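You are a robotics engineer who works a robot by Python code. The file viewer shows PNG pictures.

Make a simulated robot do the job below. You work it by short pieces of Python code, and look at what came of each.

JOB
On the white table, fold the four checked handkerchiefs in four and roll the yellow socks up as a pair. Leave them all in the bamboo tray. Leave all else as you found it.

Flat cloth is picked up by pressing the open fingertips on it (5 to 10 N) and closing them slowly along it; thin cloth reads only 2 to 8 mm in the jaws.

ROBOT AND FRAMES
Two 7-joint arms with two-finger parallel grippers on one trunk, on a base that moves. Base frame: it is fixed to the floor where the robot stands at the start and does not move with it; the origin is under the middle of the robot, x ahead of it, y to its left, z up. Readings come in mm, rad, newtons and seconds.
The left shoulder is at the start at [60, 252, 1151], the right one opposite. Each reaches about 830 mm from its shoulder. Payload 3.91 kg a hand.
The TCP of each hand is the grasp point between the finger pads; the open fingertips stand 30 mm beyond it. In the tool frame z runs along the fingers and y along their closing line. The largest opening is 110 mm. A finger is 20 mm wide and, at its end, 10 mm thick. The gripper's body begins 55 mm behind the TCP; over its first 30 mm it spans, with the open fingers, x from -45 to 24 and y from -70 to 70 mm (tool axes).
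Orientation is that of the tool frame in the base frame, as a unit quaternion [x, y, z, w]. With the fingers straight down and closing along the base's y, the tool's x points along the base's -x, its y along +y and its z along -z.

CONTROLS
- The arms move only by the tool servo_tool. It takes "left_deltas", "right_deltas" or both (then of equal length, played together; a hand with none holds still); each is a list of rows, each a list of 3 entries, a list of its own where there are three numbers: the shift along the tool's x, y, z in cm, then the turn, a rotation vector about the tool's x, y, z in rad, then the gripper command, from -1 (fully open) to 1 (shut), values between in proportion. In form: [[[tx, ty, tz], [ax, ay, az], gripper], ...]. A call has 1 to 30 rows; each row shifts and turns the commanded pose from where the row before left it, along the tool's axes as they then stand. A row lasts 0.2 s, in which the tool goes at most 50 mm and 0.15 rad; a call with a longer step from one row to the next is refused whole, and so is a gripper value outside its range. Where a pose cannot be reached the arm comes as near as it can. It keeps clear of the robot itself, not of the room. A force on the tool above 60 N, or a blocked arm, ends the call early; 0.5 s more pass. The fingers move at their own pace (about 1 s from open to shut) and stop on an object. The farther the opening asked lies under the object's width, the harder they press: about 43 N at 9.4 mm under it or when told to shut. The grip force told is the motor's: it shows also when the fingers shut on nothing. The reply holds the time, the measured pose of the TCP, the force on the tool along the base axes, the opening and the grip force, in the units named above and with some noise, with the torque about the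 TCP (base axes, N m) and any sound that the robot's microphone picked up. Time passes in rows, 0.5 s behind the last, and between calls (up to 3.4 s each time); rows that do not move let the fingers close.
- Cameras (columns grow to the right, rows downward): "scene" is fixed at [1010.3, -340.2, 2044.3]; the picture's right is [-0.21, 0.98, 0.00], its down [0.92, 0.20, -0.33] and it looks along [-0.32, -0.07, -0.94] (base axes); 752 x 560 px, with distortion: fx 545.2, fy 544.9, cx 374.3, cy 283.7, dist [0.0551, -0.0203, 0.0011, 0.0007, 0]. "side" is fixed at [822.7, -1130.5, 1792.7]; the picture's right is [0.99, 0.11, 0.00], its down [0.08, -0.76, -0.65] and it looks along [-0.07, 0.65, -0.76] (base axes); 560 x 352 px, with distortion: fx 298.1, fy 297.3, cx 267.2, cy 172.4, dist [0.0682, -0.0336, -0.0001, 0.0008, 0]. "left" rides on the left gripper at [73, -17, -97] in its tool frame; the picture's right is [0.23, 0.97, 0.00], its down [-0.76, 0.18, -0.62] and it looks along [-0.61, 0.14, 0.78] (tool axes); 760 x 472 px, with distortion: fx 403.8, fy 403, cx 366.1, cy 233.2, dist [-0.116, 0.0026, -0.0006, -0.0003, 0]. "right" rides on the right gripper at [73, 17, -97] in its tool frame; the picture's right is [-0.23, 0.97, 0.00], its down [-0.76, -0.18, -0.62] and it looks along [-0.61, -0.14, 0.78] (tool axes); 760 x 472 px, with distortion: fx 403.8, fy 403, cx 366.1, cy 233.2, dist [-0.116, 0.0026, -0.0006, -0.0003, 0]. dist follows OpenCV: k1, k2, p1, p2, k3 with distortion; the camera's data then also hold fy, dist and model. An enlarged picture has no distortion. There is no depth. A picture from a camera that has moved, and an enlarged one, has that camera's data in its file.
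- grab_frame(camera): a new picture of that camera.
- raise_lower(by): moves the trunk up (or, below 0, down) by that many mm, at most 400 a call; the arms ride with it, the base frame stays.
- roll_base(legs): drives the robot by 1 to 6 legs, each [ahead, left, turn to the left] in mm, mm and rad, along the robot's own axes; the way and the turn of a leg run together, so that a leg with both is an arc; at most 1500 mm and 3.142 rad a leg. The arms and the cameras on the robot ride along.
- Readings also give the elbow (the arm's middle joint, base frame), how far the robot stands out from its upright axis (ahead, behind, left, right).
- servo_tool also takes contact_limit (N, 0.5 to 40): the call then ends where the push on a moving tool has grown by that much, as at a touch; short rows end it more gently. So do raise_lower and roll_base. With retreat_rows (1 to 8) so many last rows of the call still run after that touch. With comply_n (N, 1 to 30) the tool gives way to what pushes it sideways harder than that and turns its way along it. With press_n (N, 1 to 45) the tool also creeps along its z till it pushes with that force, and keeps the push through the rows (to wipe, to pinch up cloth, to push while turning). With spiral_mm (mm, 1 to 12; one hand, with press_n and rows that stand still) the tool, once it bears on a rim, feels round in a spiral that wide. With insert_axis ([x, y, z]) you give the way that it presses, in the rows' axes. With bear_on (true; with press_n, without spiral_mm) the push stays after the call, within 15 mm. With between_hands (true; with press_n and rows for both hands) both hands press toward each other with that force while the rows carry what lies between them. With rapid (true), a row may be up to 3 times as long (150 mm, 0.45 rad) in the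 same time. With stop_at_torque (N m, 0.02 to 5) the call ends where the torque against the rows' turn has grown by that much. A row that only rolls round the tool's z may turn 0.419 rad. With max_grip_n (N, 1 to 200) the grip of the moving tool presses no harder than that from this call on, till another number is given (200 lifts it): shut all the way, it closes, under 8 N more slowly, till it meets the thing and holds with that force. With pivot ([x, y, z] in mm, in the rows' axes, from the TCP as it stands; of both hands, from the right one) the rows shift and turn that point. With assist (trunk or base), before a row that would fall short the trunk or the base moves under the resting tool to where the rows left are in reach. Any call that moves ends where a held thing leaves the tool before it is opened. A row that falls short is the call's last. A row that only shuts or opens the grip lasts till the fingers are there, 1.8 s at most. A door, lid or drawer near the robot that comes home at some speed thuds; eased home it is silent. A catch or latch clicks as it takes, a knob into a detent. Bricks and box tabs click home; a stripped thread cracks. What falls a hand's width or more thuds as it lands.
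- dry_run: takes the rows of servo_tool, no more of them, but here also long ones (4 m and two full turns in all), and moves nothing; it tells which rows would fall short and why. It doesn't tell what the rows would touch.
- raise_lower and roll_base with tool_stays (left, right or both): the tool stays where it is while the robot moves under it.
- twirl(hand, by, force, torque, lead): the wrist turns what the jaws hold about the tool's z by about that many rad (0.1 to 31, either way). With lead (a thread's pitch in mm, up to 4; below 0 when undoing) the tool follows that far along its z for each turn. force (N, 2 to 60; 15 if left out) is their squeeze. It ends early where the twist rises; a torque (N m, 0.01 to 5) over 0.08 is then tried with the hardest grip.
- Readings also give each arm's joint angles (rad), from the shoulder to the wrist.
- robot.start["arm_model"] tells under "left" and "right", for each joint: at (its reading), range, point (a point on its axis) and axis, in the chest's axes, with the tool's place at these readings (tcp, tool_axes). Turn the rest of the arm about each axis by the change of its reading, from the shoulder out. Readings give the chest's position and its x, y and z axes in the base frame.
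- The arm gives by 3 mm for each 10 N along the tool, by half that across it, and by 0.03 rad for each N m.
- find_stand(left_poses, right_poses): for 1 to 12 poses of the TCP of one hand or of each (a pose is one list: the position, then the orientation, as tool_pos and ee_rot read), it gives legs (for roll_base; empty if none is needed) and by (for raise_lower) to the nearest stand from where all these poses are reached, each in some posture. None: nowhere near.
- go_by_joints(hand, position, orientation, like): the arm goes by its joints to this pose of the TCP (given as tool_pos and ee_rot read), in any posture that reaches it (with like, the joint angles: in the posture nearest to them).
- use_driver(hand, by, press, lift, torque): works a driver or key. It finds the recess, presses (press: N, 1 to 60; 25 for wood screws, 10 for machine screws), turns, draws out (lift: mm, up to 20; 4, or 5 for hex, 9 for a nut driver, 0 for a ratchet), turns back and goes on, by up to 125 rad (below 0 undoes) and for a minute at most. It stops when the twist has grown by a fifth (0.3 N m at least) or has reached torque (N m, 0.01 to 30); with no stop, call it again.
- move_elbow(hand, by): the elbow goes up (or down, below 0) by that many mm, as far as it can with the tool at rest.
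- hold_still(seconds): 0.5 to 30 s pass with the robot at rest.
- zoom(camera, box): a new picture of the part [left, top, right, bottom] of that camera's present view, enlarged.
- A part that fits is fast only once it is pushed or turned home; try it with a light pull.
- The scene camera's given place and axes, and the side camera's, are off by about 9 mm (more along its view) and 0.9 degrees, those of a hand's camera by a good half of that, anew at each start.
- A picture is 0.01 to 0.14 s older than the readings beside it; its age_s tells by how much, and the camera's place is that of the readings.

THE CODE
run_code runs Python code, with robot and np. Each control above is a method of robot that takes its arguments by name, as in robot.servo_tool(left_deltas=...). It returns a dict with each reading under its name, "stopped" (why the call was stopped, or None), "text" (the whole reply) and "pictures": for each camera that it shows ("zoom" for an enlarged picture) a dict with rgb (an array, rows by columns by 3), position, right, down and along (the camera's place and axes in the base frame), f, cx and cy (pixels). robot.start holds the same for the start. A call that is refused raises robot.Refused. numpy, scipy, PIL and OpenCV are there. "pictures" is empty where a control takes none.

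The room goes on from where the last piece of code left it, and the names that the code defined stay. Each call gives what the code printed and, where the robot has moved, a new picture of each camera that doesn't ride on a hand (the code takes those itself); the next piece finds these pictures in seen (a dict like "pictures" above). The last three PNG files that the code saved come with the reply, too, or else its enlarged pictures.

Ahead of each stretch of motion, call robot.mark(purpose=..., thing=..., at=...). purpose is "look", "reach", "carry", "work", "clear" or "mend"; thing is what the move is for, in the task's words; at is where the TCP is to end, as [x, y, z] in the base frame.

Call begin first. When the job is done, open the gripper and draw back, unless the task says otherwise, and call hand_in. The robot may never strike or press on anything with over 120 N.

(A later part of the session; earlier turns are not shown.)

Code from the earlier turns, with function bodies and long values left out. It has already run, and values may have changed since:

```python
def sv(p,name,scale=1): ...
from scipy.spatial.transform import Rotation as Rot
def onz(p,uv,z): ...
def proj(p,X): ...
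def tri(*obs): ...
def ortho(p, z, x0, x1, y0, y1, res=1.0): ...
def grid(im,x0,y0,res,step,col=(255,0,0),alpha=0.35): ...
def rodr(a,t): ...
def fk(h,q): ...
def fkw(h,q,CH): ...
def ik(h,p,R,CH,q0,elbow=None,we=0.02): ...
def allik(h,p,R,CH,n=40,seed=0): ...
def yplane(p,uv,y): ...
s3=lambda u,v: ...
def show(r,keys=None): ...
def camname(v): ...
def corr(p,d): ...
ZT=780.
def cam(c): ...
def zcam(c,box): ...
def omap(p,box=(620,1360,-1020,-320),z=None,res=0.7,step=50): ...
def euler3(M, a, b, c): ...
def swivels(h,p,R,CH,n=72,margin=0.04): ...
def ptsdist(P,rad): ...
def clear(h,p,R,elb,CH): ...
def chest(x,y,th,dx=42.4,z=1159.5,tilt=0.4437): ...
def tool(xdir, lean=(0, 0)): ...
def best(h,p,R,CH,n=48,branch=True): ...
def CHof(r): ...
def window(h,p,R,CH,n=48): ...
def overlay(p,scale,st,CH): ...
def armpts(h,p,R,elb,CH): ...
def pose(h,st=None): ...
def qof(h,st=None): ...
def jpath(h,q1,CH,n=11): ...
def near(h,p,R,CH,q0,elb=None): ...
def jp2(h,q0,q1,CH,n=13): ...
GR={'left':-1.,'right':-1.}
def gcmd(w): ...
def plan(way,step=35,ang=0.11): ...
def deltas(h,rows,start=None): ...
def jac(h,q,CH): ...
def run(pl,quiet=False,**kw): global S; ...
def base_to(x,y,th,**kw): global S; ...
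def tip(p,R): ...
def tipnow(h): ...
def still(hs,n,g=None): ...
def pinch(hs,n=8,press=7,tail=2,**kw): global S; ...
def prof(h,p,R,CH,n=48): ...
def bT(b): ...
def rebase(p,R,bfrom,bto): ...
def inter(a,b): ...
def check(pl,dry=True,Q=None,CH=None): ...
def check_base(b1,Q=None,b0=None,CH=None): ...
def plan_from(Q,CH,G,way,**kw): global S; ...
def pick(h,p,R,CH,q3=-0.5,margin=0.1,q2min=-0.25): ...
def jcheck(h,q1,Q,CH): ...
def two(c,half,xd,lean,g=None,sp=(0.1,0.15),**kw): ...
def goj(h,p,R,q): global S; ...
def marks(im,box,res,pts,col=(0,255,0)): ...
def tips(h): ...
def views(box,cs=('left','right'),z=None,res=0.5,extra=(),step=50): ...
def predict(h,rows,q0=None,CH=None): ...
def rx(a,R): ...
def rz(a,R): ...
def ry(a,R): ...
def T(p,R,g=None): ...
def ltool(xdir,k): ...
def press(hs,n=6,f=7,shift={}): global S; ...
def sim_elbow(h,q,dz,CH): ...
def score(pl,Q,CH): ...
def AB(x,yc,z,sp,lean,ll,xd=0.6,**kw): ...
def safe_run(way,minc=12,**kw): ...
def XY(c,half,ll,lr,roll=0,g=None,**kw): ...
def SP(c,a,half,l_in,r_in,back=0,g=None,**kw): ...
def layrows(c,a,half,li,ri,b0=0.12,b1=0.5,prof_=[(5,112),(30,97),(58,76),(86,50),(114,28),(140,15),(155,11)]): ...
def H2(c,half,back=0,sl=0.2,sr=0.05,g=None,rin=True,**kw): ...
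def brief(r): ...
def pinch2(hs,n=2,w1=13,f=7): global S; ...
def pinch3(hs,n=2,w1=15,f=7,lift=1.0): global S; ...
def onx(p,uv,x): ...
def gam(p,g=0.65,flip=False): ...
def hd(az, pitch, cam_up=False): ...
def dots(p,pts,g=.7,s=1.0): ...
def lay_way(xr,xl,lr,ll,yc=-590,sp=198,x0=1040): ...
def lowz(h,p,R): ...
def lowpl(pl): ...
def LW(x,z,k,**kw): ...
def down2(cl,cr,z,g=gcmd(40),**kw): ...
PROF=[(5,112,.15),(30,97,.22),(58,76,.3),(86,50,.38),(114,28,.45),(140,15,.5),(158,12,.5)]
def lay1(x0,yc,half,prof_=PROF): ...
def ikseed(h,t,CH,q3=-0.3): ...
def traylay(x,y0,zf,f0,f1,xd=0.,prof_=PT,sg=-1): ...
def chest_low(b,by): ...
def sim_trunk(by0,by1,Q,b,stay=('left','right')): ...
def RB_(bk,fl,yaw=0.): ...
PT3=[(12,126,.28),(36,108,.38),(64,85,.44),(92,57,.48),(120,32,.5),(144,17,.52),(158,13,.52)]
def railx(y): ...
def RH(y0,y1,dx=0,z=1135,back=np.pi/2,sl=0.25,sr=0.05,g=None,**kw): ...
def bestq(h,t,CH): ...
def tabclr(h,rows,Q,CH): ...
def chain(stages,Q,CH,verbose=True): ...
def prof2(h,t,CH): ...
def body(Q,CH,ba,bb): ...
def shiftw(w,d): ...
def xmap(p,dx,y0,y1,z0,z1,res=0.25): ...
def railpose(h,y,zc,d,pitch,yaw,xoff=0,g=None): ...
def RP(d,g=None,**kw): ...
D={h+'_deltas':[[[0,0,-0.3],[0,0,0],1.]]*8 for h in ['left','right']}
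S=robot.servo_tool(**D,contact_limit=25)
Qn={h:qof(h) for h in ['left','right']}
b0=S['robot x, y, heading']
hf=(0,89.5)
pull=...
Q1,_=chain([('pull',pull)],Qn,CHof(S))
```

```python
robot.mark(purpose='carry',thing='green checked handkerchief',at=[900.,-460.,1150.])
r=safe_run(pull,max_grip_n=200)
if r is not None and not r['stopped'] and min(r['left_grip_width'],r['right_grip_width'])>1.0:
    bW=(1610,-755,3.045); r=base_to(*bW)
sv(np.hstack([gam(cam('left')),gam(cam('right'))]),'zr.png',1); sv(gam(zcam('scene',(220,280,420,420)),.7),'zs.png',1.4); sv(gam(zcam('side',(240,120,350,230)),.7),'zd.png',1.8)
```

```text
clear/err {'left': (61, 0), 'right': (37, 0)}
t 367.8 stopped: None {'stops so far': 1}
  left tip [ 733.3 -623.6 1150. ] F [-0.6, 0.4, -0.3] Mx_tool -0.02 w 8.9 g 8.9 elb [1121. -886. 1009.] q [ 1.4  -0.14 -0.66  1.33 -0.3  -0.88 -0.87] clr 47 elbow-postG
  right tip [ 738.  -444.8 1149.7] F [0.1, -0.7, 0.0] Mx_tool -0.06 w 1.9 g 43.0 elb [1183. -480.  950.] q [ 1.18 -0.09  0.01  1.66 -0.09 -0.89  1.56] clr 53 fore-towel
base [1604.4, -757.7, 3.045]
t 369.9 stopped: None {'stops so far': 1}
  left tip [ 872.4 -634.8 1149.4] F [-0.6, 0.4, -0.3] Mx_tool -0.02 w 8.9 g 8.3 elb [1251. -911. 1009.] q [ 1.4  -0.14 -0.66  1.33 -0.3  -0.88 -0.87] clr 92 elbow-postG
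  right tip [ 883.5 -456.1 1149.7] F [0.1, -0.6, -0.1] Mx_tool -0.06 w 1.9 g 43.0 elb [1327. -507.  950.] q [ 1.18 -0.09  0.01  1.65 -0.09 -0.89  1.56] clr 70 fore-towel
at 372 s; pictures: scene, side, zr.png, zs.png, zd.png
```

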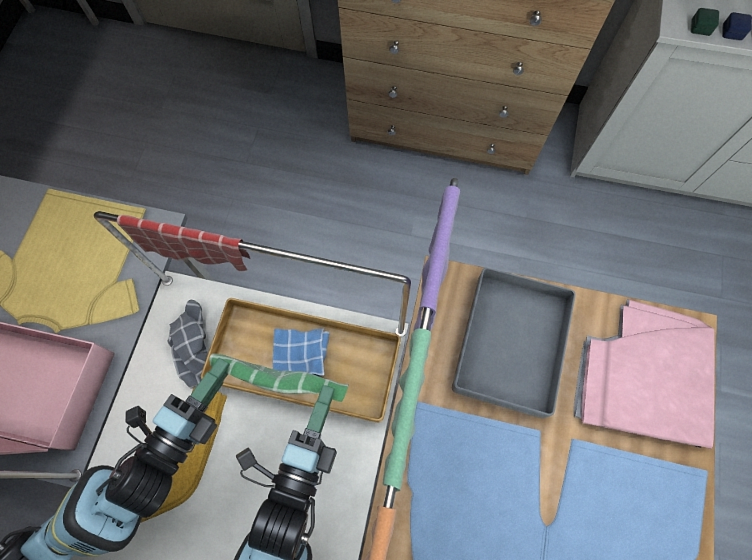

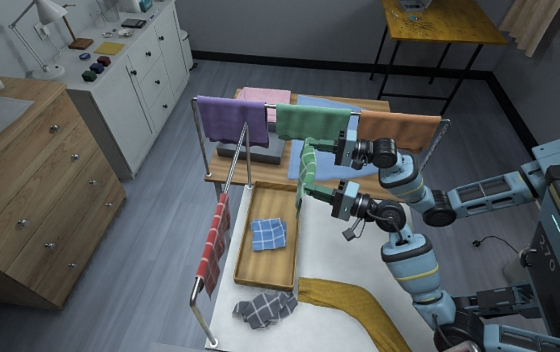

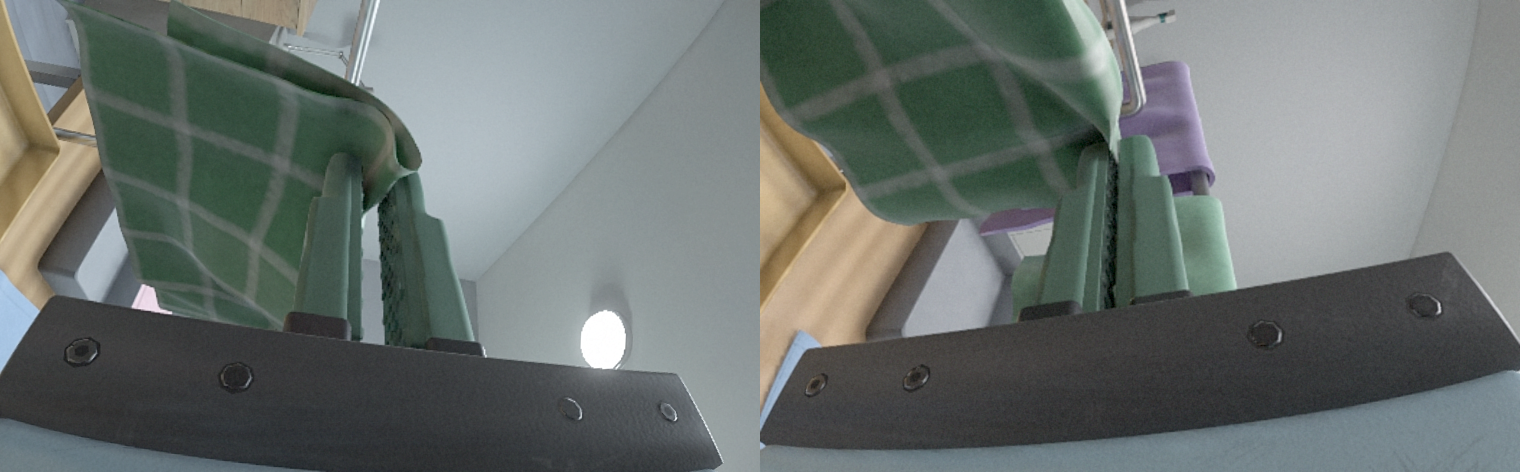

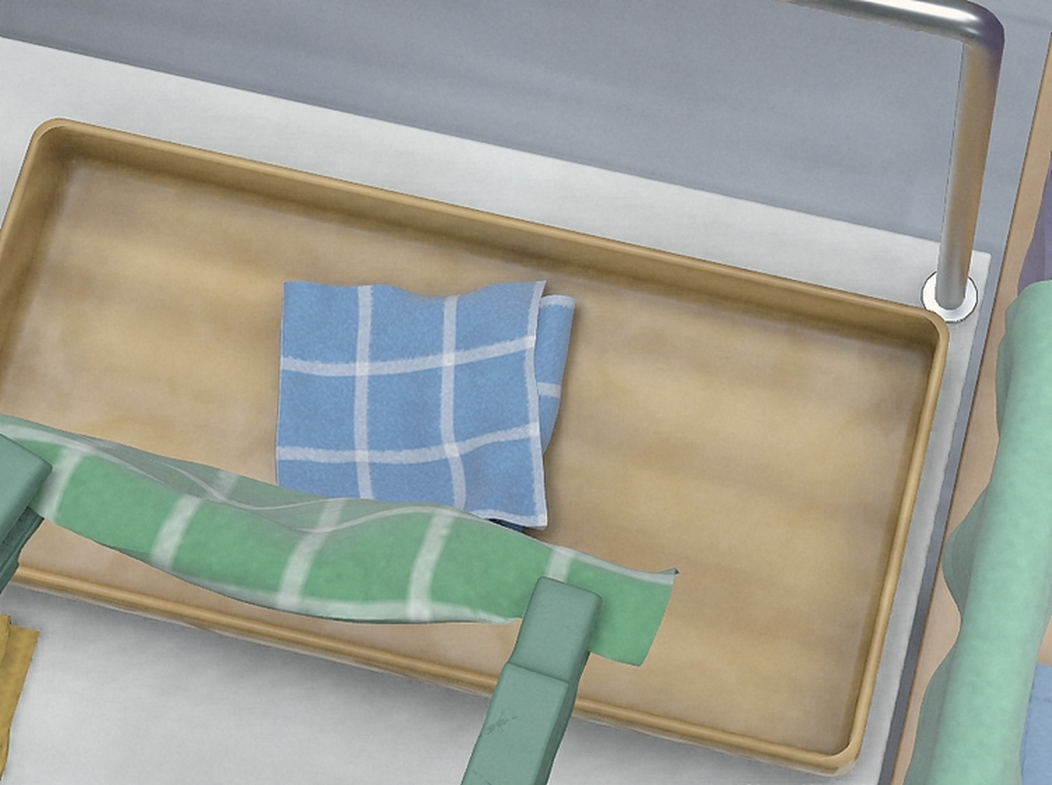

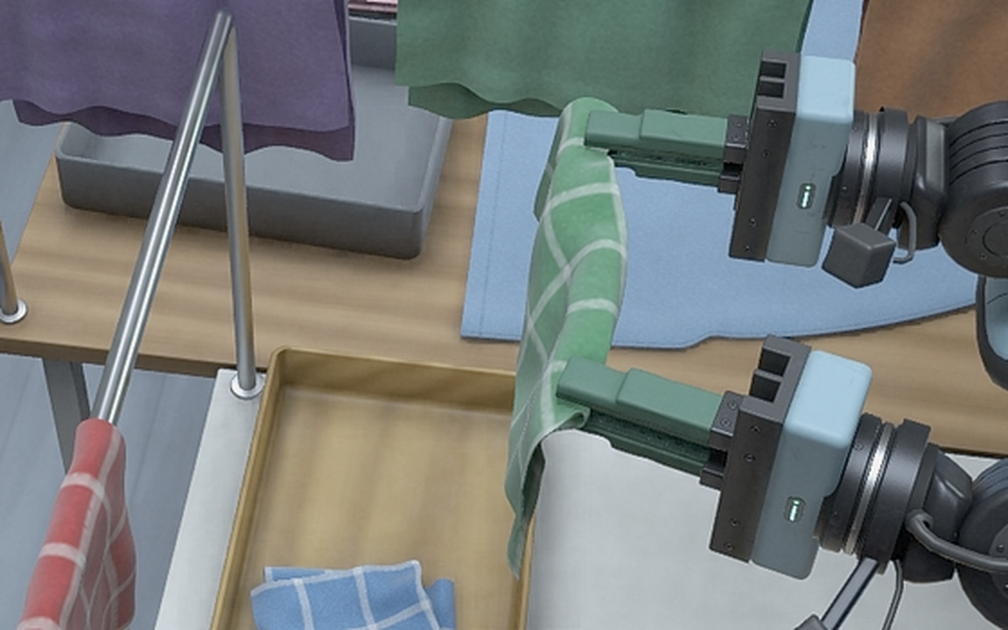

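```python
x0=930
dn=[H2((905,-562,1040),hf,0.95,step=28,ang=0.12),H2((x0,-574,ZT+137),hf,.3,step=25,ang=0.12)]
ly=[H2((x0+d,-574,ZT+z),hf,max(bk,.3),step=16) for d,z,bk in PROF]
Qn={h:qof(h) for h in ['left','right']}; _,wst=chain([('down',dn),('lay',ly)],Qn,CHof(S))
pl=plan(dn+ly); print(len(pl['left'])); dr=robot.dry_run(**{h+'_deltas':deltas(h,v[:30]) for h,v in pl.items()})['text']; print(dr,wst)
if wst>25 and 'every row' in dr:
    robot.mark(purpose='work',thing='green checked handkerchief',at=[float(v) for v in ly[-1]['right'][0]])
    r=run(pl)
    box=(900,1150,-740,-420)
    sv(np.hstack([omap(zcam('scene',(170,400,390,540)),box,res=0.5),omap(zcam('side',(290,180,420,300)),box,res=0.5)]),'o.png')
    sv(np.hstack([gam(cam('left')),gam(cam('right'))]),'zr.png',1)
```

```text
down     | l clr 95 elbow-postG tab 165 err 0 q6min -1.54 q4 0.79-1.36 end q3 -0.36 q5 0.21 q7 -1.01 | r clr 70 fore-towel tab 111 err 0 q6min -1.74 q4 1.04-1.66 end q3 -0.00 q5 -0.10 q7 1.53 | apart 62 n 11
lay      | l clr 117 elbow-postG tab 63 err 0 q6min -1.61 q4 0.80-1.61 end q3 -0.67 q5 -0.07 q7 -0.83 | r clr 79 fore-towel tab 61 err 0 q6min -1.78 q4 1.05-1.88 end q3 -0.03 q5 -0.09 q7 1.49 | apart 62 n 17
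28
every row is in reach 39.99999999999571
t 374.9 stopped: stopped in row 13 (left hand): the held thing left the tool; the commanded pose is now the measured one {'stops so far': 1, 'stopped in row 13 (left hand)': 'the held thing left the tool; the commanded pose is now the measured one'}
  left tip [ 933.6 -663.6  904.7] F [-0.4, 0.3, 0.0] Mx_tool 0.06 w 0.0 g 33.2 elb [1248. -875. 1046.] q [ 1.5  -0.27 -0.43  0.8   0.27 -1.52 -0.99] clr 112 elbow-postG
  right tip [ 932.8 -484.8  904.9] F [0.4, -0.3, 0.1] Mx_tool -0.13 w 1.9 g 43.0 elb [1288. -510. 1007.] q [ 1.38 -0.11  0.02  1.05 -0.12 -1.72  1.51] clr 83 fore-towel
at 375 s; pictures: scene, side, o.png, zr.png
```

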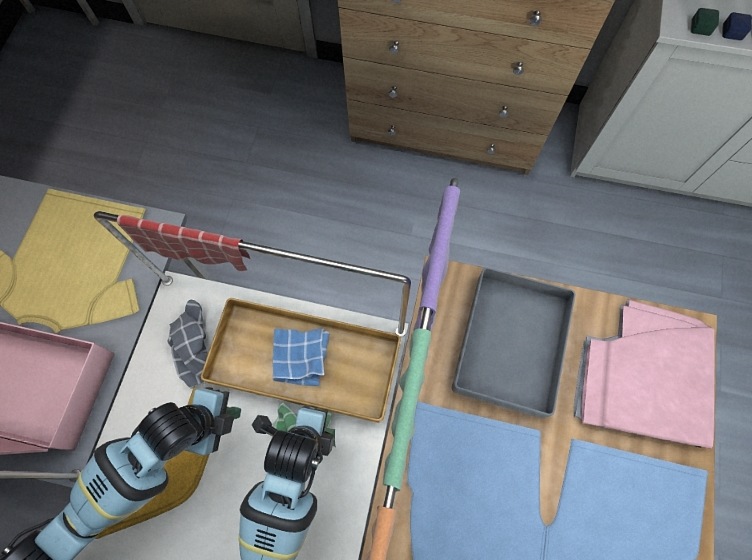

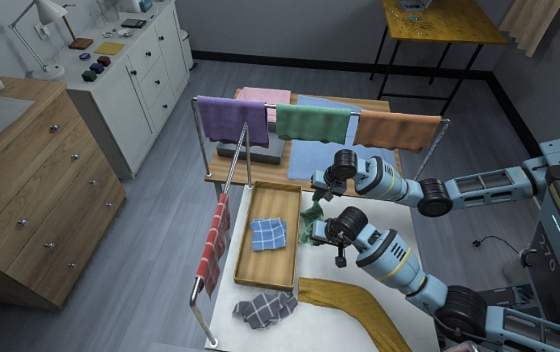

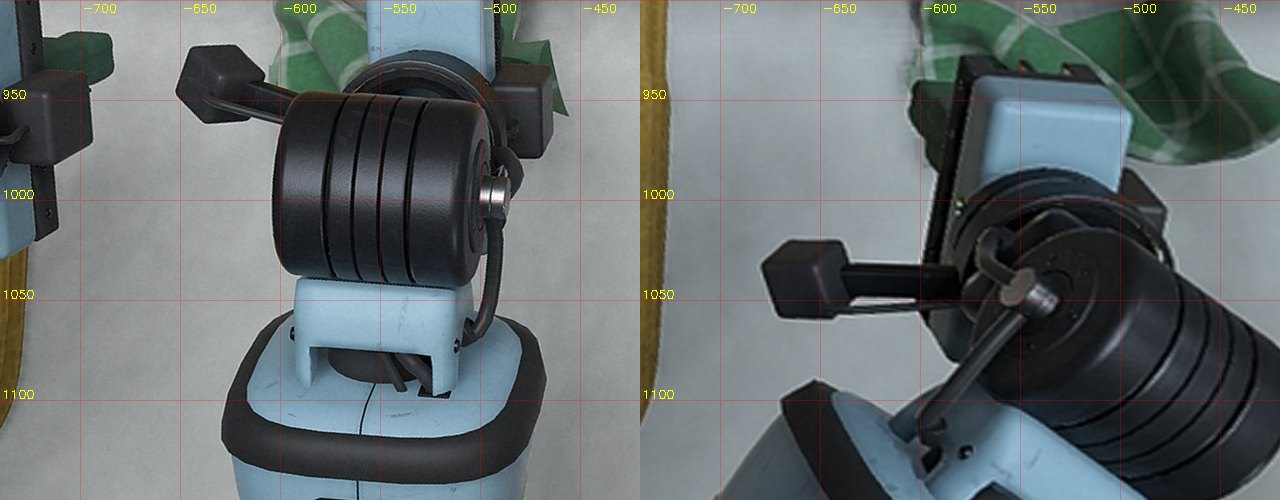

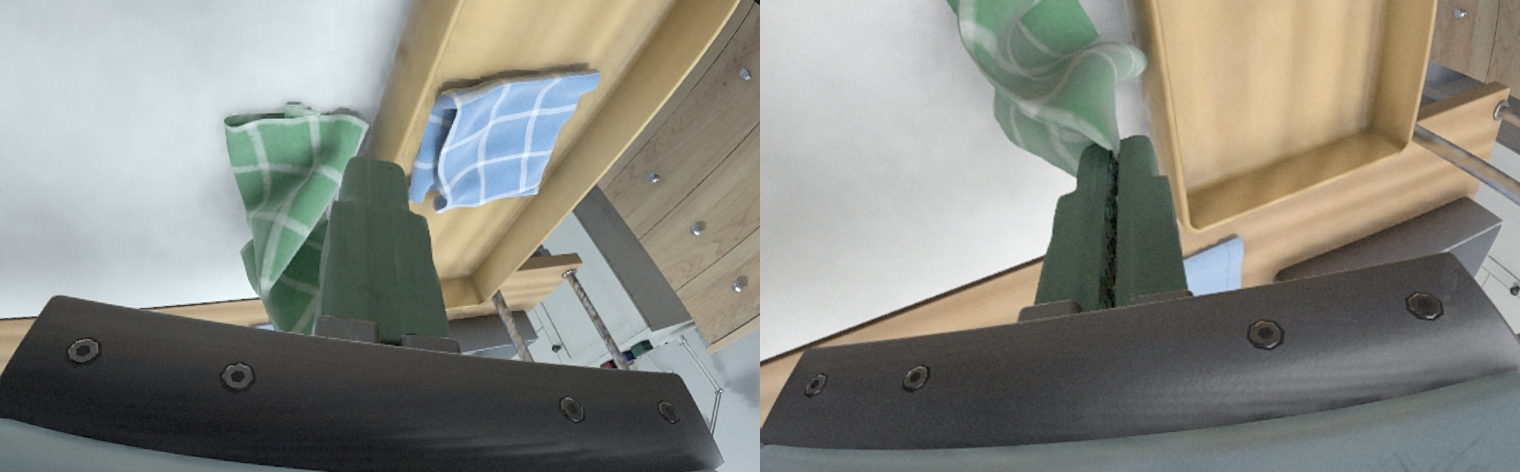

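```python
box=(860,1040,-680,-480)
za=zcam('left',(190,70,400,340)); sv(gam(za,.7),'za.png',1.5)
sv(np.hstack([omap(za,box,res=0.3,step=20),omap(cam('right'),box,res=0.3,step=20)]),'o.png')
sv(gam(zcam('side',(285,185,345,260)),.6),'zd.png',2)
```

```text
at 375 s; pictures: za.png, o.png, zd.png
```

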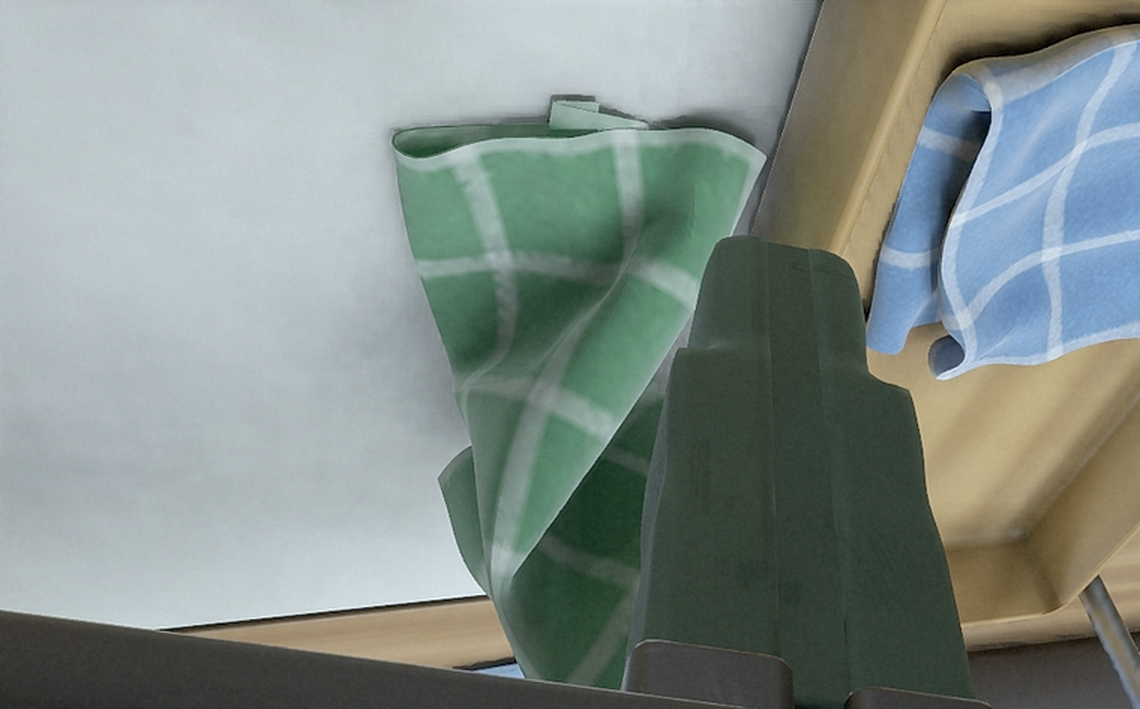

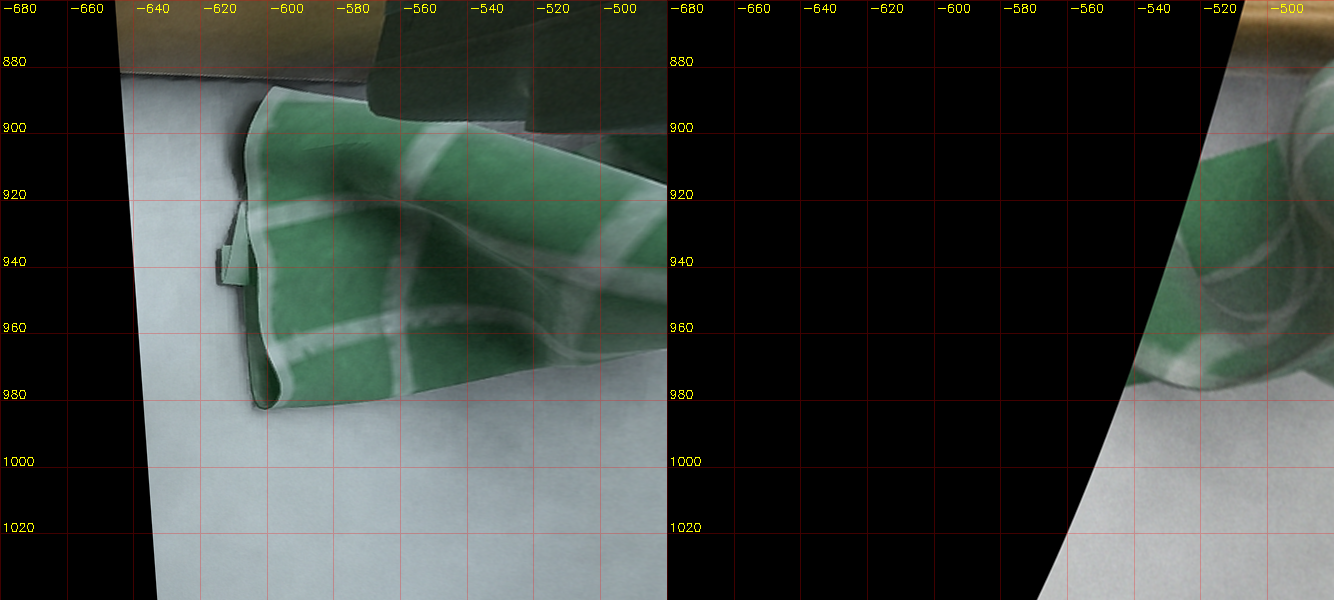

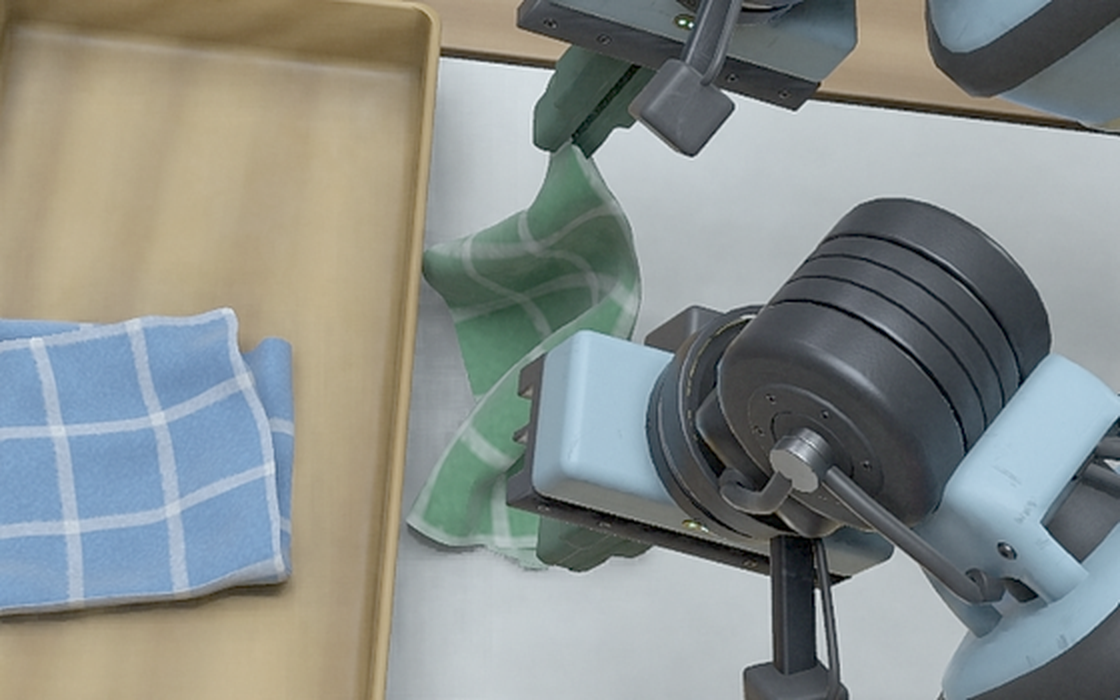

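```python
za=zcam('left',(215,90,380,150)); sv(gam(za,.6),'za.png',1.8)
sv(gam(zcam('right',(170,0,410,190)),.6),'zr.png',1.5)
sv(gam(zcam('scene',(265,390,345,450)),.6),'zs.png',1.3)
```

```text
at 375 s; pictures: za.png, zr.png, zs.png
```

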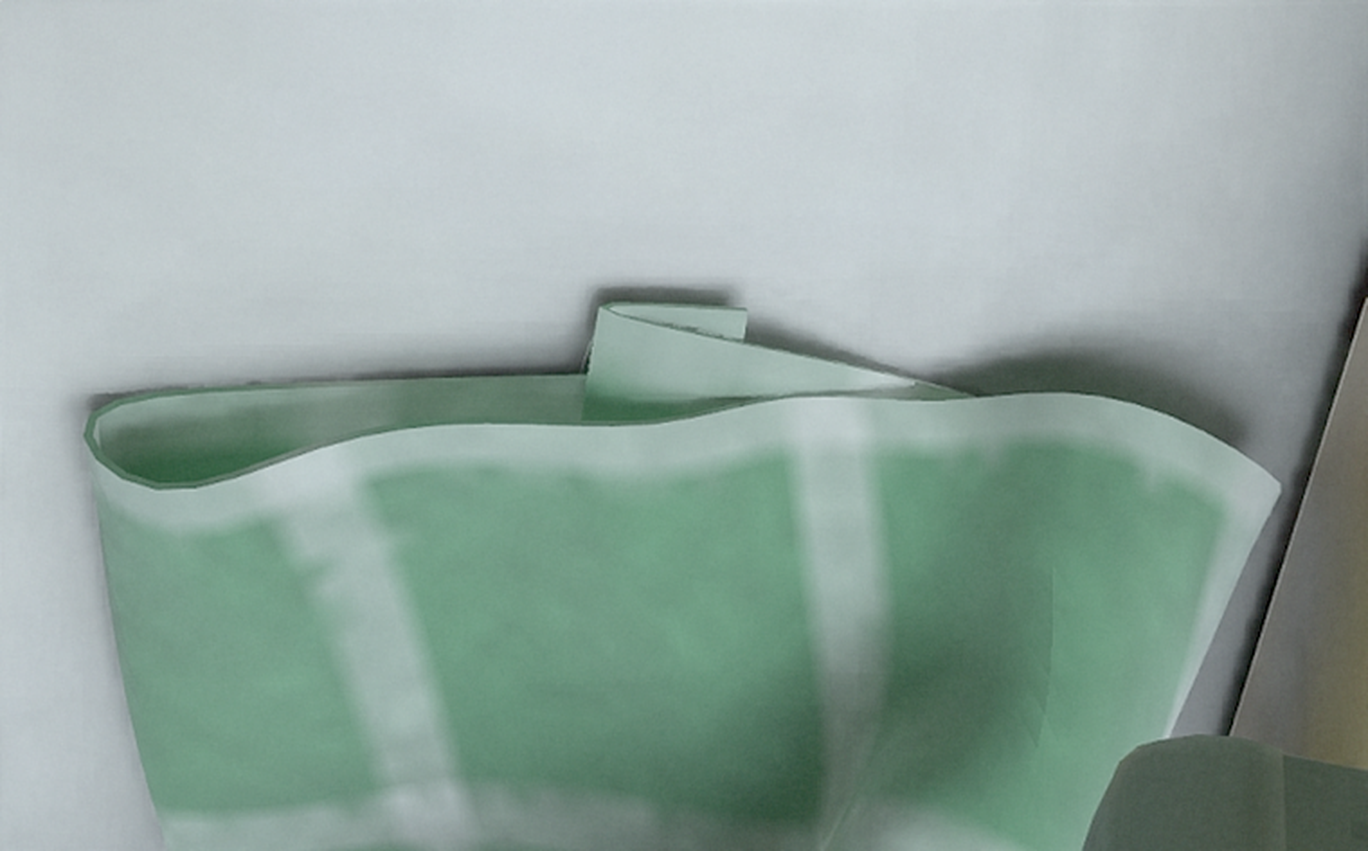

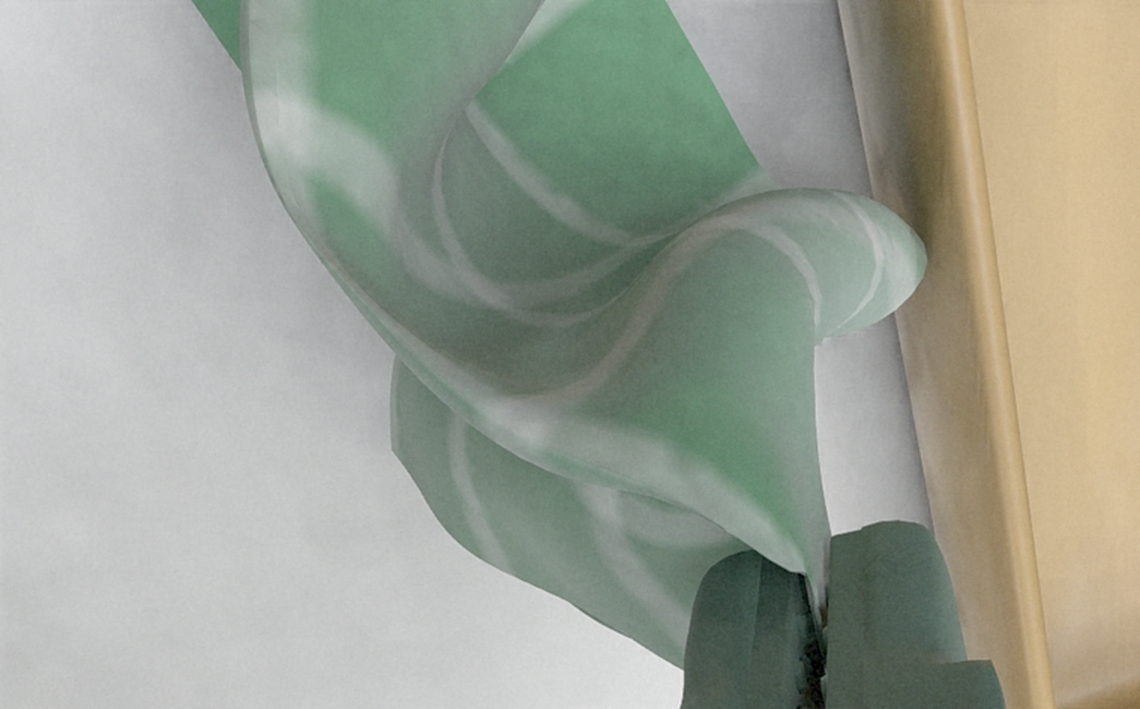

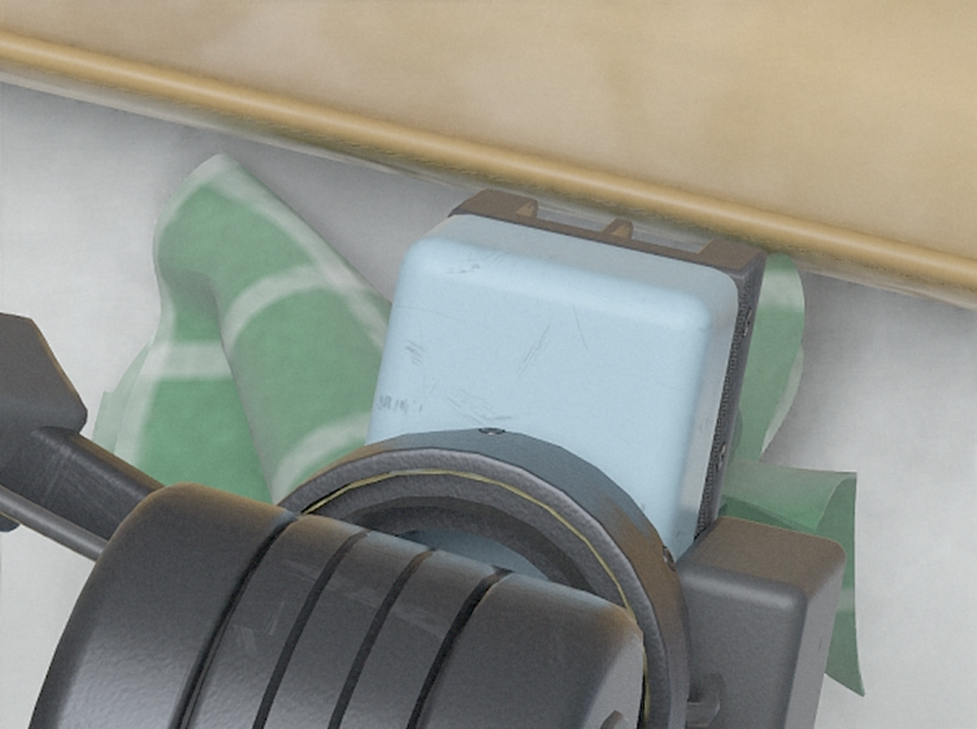

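```python
Qn={h:qof(h) for h in ['left','right']}
for xr,bk in [(1010,.65),(1040,.7)]:
  for ln in [(-0.15,0.8),(-0.35,0.75)]:
    w=[dict(right=H2((960,-574,975),hf,.45)['right'],left=T((965,-670,895),tool(-np.pi/2,(-0.25,0.45)),gcmd(25)),step=20),
       dict(right=H2((xr,-585,ZT+262),hf,bk)['right'],left=T((xr+5,-625,870),tool(-np.pi/2+0.1,ln),gcmd(40)),step=22)]
    print(xr,ln,lowpl(plan(w))); chain([('up',w)],Qn,CHof(S))
```

```text
1010 (-0.15, 0.8) {'left': 77, 'right': 198}
up       | l clr 84 fore-postG tab 83 err 0 q6min -1.55 q4 0.91-1.27 end q3 -0.14 q5 0.68 q7 -1.08 | r clr 82 fore-towel tab 127 err 0 q6min -1.96 q4 1.16-1.82 end q3 0.09 q5 -0.29 q7 1.34 | apart 76 n 9
1010 (-0.35, 0.75) {'left': 69, 'right': 198}
up       | l clr 84 fore-postG tab 57 err 0 q6min -1.55 q4 0.91-1.45 end q3 -0.27 q5 0.57 q7 -1.03 | r clr 82 fore-towel tab 127 err 0 q6min -1.96 q4 1.16-1.82 end q3 0.09 q5 -0.29 q7 1.34 | apart 76 n 9
1040 (-0.15, 0.8) {'left': 77, 'right': 198}
up       | l clr 84 fore-postG tab 63 err 0 q6min -1.55 q4 0.91-1.42 end q3 -0.21 q5 0.70 q7 -1.00 | r clr 82 fore-towel tab 116 err 0 q6min -1.96 q4 1.16-1.98 end q3 0.12 q5 -0.36 q7 1.24 | apart 76 n 9
1040 (-0.35, 0.75) {'left': 69, 'right': 198}
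up       | l clr 84 fore-postG tab 57 err 0 q6min -1.55 q4 0.91-1.58 end q3 -0.33 q5 0.55 q7 -0.97 | r clr 82 fore-towel tab 116 err 0 q6min -1.96 q4 1.16-1.98 end q3 0.12 q5 -0.36 q7 1.24 | apart 76 n 9
at 375 s; pictures: none, as the robot has not moved
```

```python
w=[dict(right=H2((952,-574,975),hf,.52)['right'],left=T((960,-675,895),tool(-np.pi/2,(-0.25,0.45)),gcmd(25)),step=20),
   dict(right=H2((995,-585,ZT+262),hf,.8)['right'],left=T((995,-635,875),tool(-np.pi/2+0.1,(-0.25,0.8)),gcmd(40)),step=22)]
_,wst=chain([('up',w)],Qn,CHof(S)); pl=plan(w); dr=robot.dry_run(**{h+'_deltas':deltas(h,v[:30]) for h,v in pl.items()})['text']; print(dr,wst)
if wst>25 and 'every row' in dr:
    robot.mark(purpose='mend',thing='green checked handkerchief',at=[float(v) for v in w[-1]['left'][0]])
    r=run(pl)
    a=cam('left'); zd=zcam('side',(295,165,375,255)); zs=zcam('scene',(240,410,360,510))
    sv(gam(a,.6),'za.png',1.5); sv(gam(zd,.6),'zd.png',2); sv(gam(zs,.6),'zs.png',1.3)
```

```text
up       | l clr 78 fore-postG tab 78 err 0 q6min -1.55 q4 0.91-1.30 end q3 -0.14 q5 0.68 q7 -1.13 | r clr 82 fore-towel tab 105 err 0 q6min -1.81 q4 1.17-1.87 end q3 -0.03 q5 -0.13 q7 1.49 | apart 76 n 9
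every row is in reach 39.999999999996334
t 377.3 stopped: None {'stops so far': 1}
  left tip [ 994.3 -635.   875.9] F [-0.7, 0.4, -0.3] Mx_tool 0.07 w 39.6 g 0.1 elb [1329. -915.  917.] q [ 1.01 -0.19 -0.2   1.3   0.72 -1.28 -1.09] clr 76 fore-postG
  right tip [ 994.9 -495.2 1041.9] F [0.4, -0.3, -0.1] Mx_tool -0.09 w 1.9 g 43.2 elb [1333. -529.  945.] q [ 1.15 -0.15 -0.02  1.87 -0.14 -1.81  1.48] clr 95 fore-towel
at 378 s; pictures: scene, side, za.png, zd.png, zs.png
```

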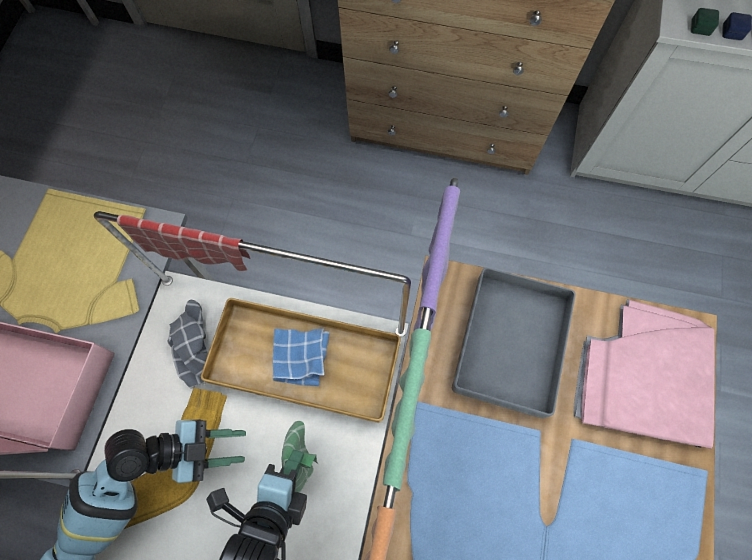

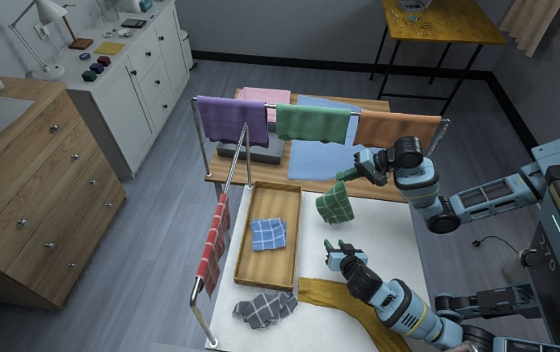

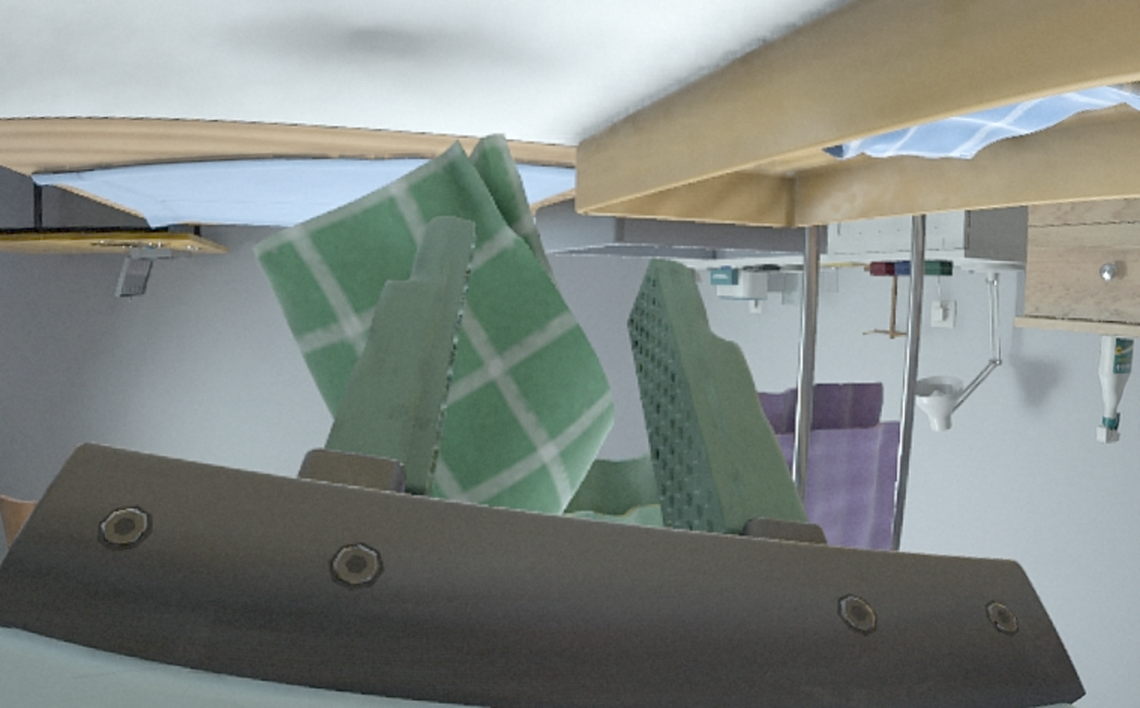

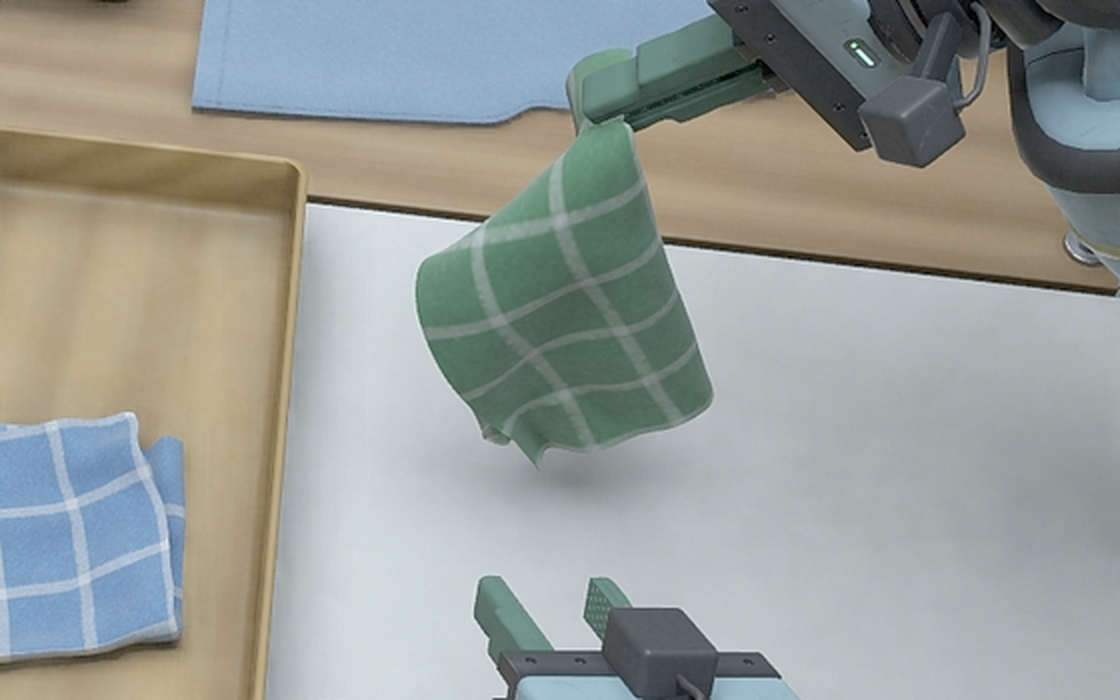

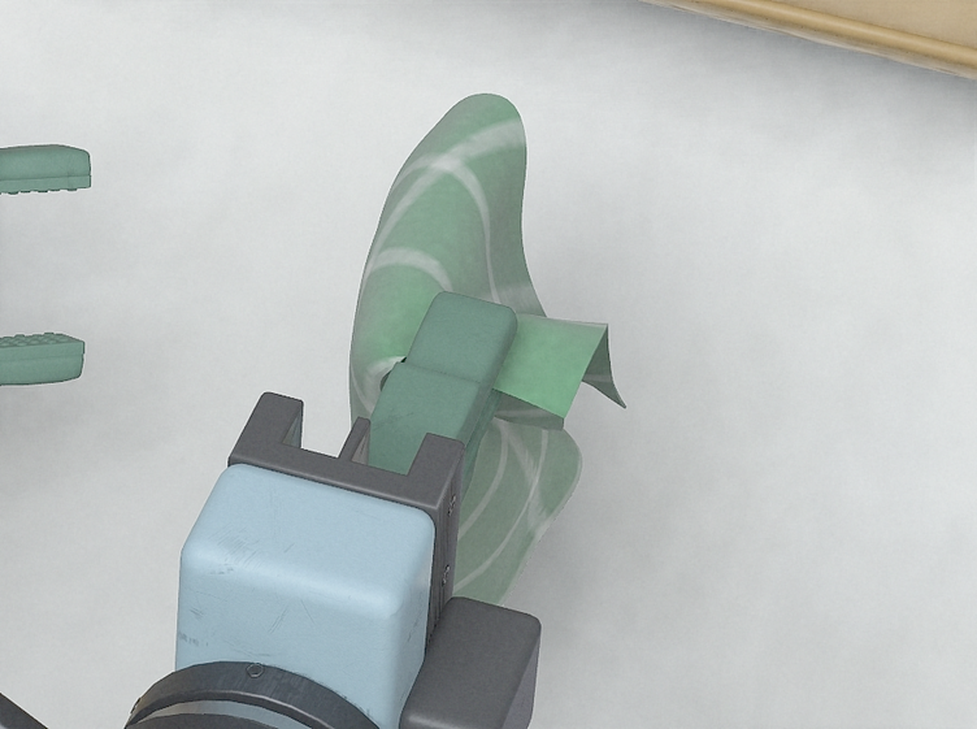

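```python
Cc,e=tri((a,(254/1.5,249/1.5)),(zd,(712/2,400/2))); C1,e1=tri((a,(300/1.5,350/1.5)),(zd,(697/2,343/2))); C2_,e2=tri((a,(300/1.5,228/1.5)),(zd,(677/2,423/2))); H1,e3=tri((a,(458/1.5,140/1.5)),(zd,(540/2,467/2)))
print(Cc,e,C1,e1,C2_,e2,H1,e3,np.linalg.norm(Cc-tipnow('right')))
Qn={h:qof(h) for h in ['left','right']}
e1v=(C1-Cc)/np.linalg.norm(C1-Cc); e2v=(C2_-Cc)/np.linalg.norm(C2_-Cc); print(e1v,e2v)
P=Cc+26*e1v+17*e2v; print(P)
for az,pt in [(145,22),(155,22),(160,28)]:
    Rg=hd(np.radians(az),np.radians(pt))
    w=[dict(left=T(P-45*Rg[:,2]+(8,0,0),Rg,gcmd(44)),step=25),dict(left=T(P,Rg),step=15)]
    print(az,pt,lowpl(plan(w))); Q1,_=chain([('clamp',w)],Qn,CHof(S))
    w2=[dict(left=T((1020,-610,915),tool(-1.1,(-0.55,0.35))),right=H2((980,-580,1000),hf,.65)['right']),H2((945,-574,ZT+150),hf,.35,0.1)]
    chain([('spread',w2)],Q1,CHof(S))
```

```text
[1080.28 -514.02  862.14] [1.8, 1.8] [1064.32 -511.14  903.04] [2.1, 2.1] [1063.24 -524.36  855.11] [3.3, 3.3] [1004.24 -536.37  821.77] [3.9, 3.9] 199.90360951367592
[-0.36  0.07  0.93] [-0.81 -0.49 -0.33]
[1057.14 -520.64  880.66]
145 22 {'left': 56}
clamp    | l clr 97 fore-postG tab 63 err 0 q6min -1.22 q4 1.41-1.69 end q3 -0.90 q5 -0.32 q7 0.60 | apart 17 n 12
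spread   | l clr 65 elbow-postG tab 60 err 0 q6min -1.53 q4 0.90-1.54 end q3 -0.95 q5 0.66 q7 -0.70 | r clr 83 fore-towel tab 106 err 0 q6min -1.82 q4 1.21-1.85 end q3 0.03 q5 -0.14 q7 1.49 | apart 38 n 13
155 22 {'left': 56}
clamp    | l clr 97 fore-postG tab 63 err 0 q6min -1.21 q4 1.38-1.67 end q3 -1.02 q5 -0.50 q7 0.91 | apart -1 n 13
spread   | l clr 57 elbow-postG tab 70 err 0 q6min -1.51 q4 0.90-1.53 end q3 -1.01 q5 0.73 q7 -0.67 | r clr 83 fore-towel tab 106 err 0 q6min -1.82 q4 1.21-1.85 end q3 0.03 q5 -0.14 q7 1.49 | apart 13 n 14
160 28 {'left': 71}
clamp    | l clr 97 fore-postG tab 65 err 0 q6min -1.32 q4 1.33-1.65 end q3 -1.07 q5 -0.41 q7 0.98 | apart -26 n 14
spread   | l clr 53 elbow-postG tab 88 err 0 q6min -1.49 q4 0.90-1.51 end q3 -1.05 q5 0.77 q7 -0.66 | r clr 83 fore-towel tab 106 err 0 q6min -1.82 q4 1.21-1.85 end q3 0.03 q5 -0.14 q7 1.49 | apart -10 n 14
at 378 s; pictures: none, as the robot has not moved
```

```python
tr=tipnow('right'); RRn=pose('right')[1]; res=[]
for tx,ty,tz in [(920,-480,1055),(930,-450,1055),(960,-460,1050),(900,-460,1065)]:
  for psi in (-0.3,-0.55):
    M=Rot.from_euler('z',psi).as_matrix(); t2=np.array([tx,ty,tz],float); P2=M@(P-tr)+t2
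    for mis in (25,40):
        az=np.radians(211-mis)+psi; Rg=hd(az,np.radians(20))
        w=[dict(right=T(t2,M@RRn),left=T(P2-60*Rg[:,2],Rg),step=25),dict(left=T(P2,Rg),right=T(t2,M@RRn),step=15)]
        Q1,wst=chain([('c',w)],Qn,CHof(S),False); res.append((round(wst),tx,ty,tz,psi,mis,P2.round()))
for r_ in sorted(res,key=lambda k:-k[0])[:12]: print(r_)
```

```text
(40, 920, -480, 1055, -0.55, 40, array([ 960., -534.,  894.]))
(40, 930, -450, 1055, -0.55, 40, array([ 970., -504.,  894.]))
(40, 900, -460, 1065, -0.55, 40, array([ 940., -514.,  904.]))
(39, 960, -460, 1050, -0.55, 40, array([1000., -514.,  889.]))
(22, 900, -460, 1065, -0.3, 40, array([ 952., -503.,  904.]))
(21, 920, -480, 1055, -0.3, 40, array([ 972., -523.,  894.]))
(21, 900, -460, 1065, -0.55, 25, array([ 940., -514.,  904.]))
(19, 920, -480, 1055, -0.55, 25, array([ 960., -534.,  894.]))
(9, 930, -450, 1055, -0.3, 40, array([ 982., -493.,  894.]))
(6, 930, -450, 1055, -0.55, 25, array([ 970., -504.,  894.]))
(2, 960, -460, 1050, -0.3, 40, array([1012., -503.,  889.]))
(-3, 960, -460, 1050, -0.55, 25, array([1000., -514.,  889.]))
at 378 s; pictures: none, as the robot has not moved
```

```python
psi=-0.6; M=Rot.from_euler('z',psi).as_matrix(); t2=np.array([945,-462,1058.]); P2=M@(P-tr)+t2
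Rg=hd(np.radians(211-35)+psi,np.radians(20))
w=[dict(right=T(t2,M@RRn),left=T(P2-62*Rg[:,2],Rg,gcmd(46)),step=20,ang=0.08)]
_,wst=chain([('c',w+[dict(left=T(P2,Rg),right=T(t2,M@RRn))])],Qn,CHof(S)); pl=plan(w); print(lowpl(pl),P2)
dr=robot.dry_run(**{h+'_deltas':deltas(h,v[:30]) for h,v in pl.items()})['text']; print(dr,wst)
if wst>22 and 'every row' in dr:
    r=run(pl)
    a=cam('left'); zd=zcam('side',(280,155,360,245)); zs=zcam('scene',(240,380,370,490))
    sv(dots(a,[P2],.6,1.5),'za.png'); sv(dots(zd,[P2],.6,2),'zd.png'); sv(dots(zs,[P2],.6,1.3),'zs.png')
```

```text
c        | l clr 89 fore-postG tab 59 err 0 q6min -1.23 q4 1.20-1.55 end q3 -0.73 q5 -0.12 q7 0.38 | r clr 99 fore-towel tab 109 err 0 q6min -1.80 q4 1.46-1.84 end q3 -0.08 q5 -0.60 q7 1.98 | apart 40 n 12
{'left': 74, 'right': 272} [ 981.97 -518.16  896.74]
every row is in reach 39.999999999995936
t 382.4 stopped: None {'stops so far': 1}
  left tip [1027.9 -554.2  916.9] F [-0.7, 0.3, -0.3] Mx_tool 0.01 w 45.9 g 0.0 elb [1378. -905.  889.] q [ 0.86 -0.19 -0.7   1.55 -0.11 -0.81  0.27] clr 185 fore-postG
  right tip [ 944.9 -461.9 1058.3] F [0.6, -0.6, 0.0] Mx_tool -0.11 w 1.9 g 42.9 elb [1294. -547. 1002.] q [ 1.35 -0.21 -0.07  1.46 -0.59 -1.73  1.97] clr 113 hand-railW
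at 383 s; pictures: scene, side, za.png, zd.png, zs.png
```

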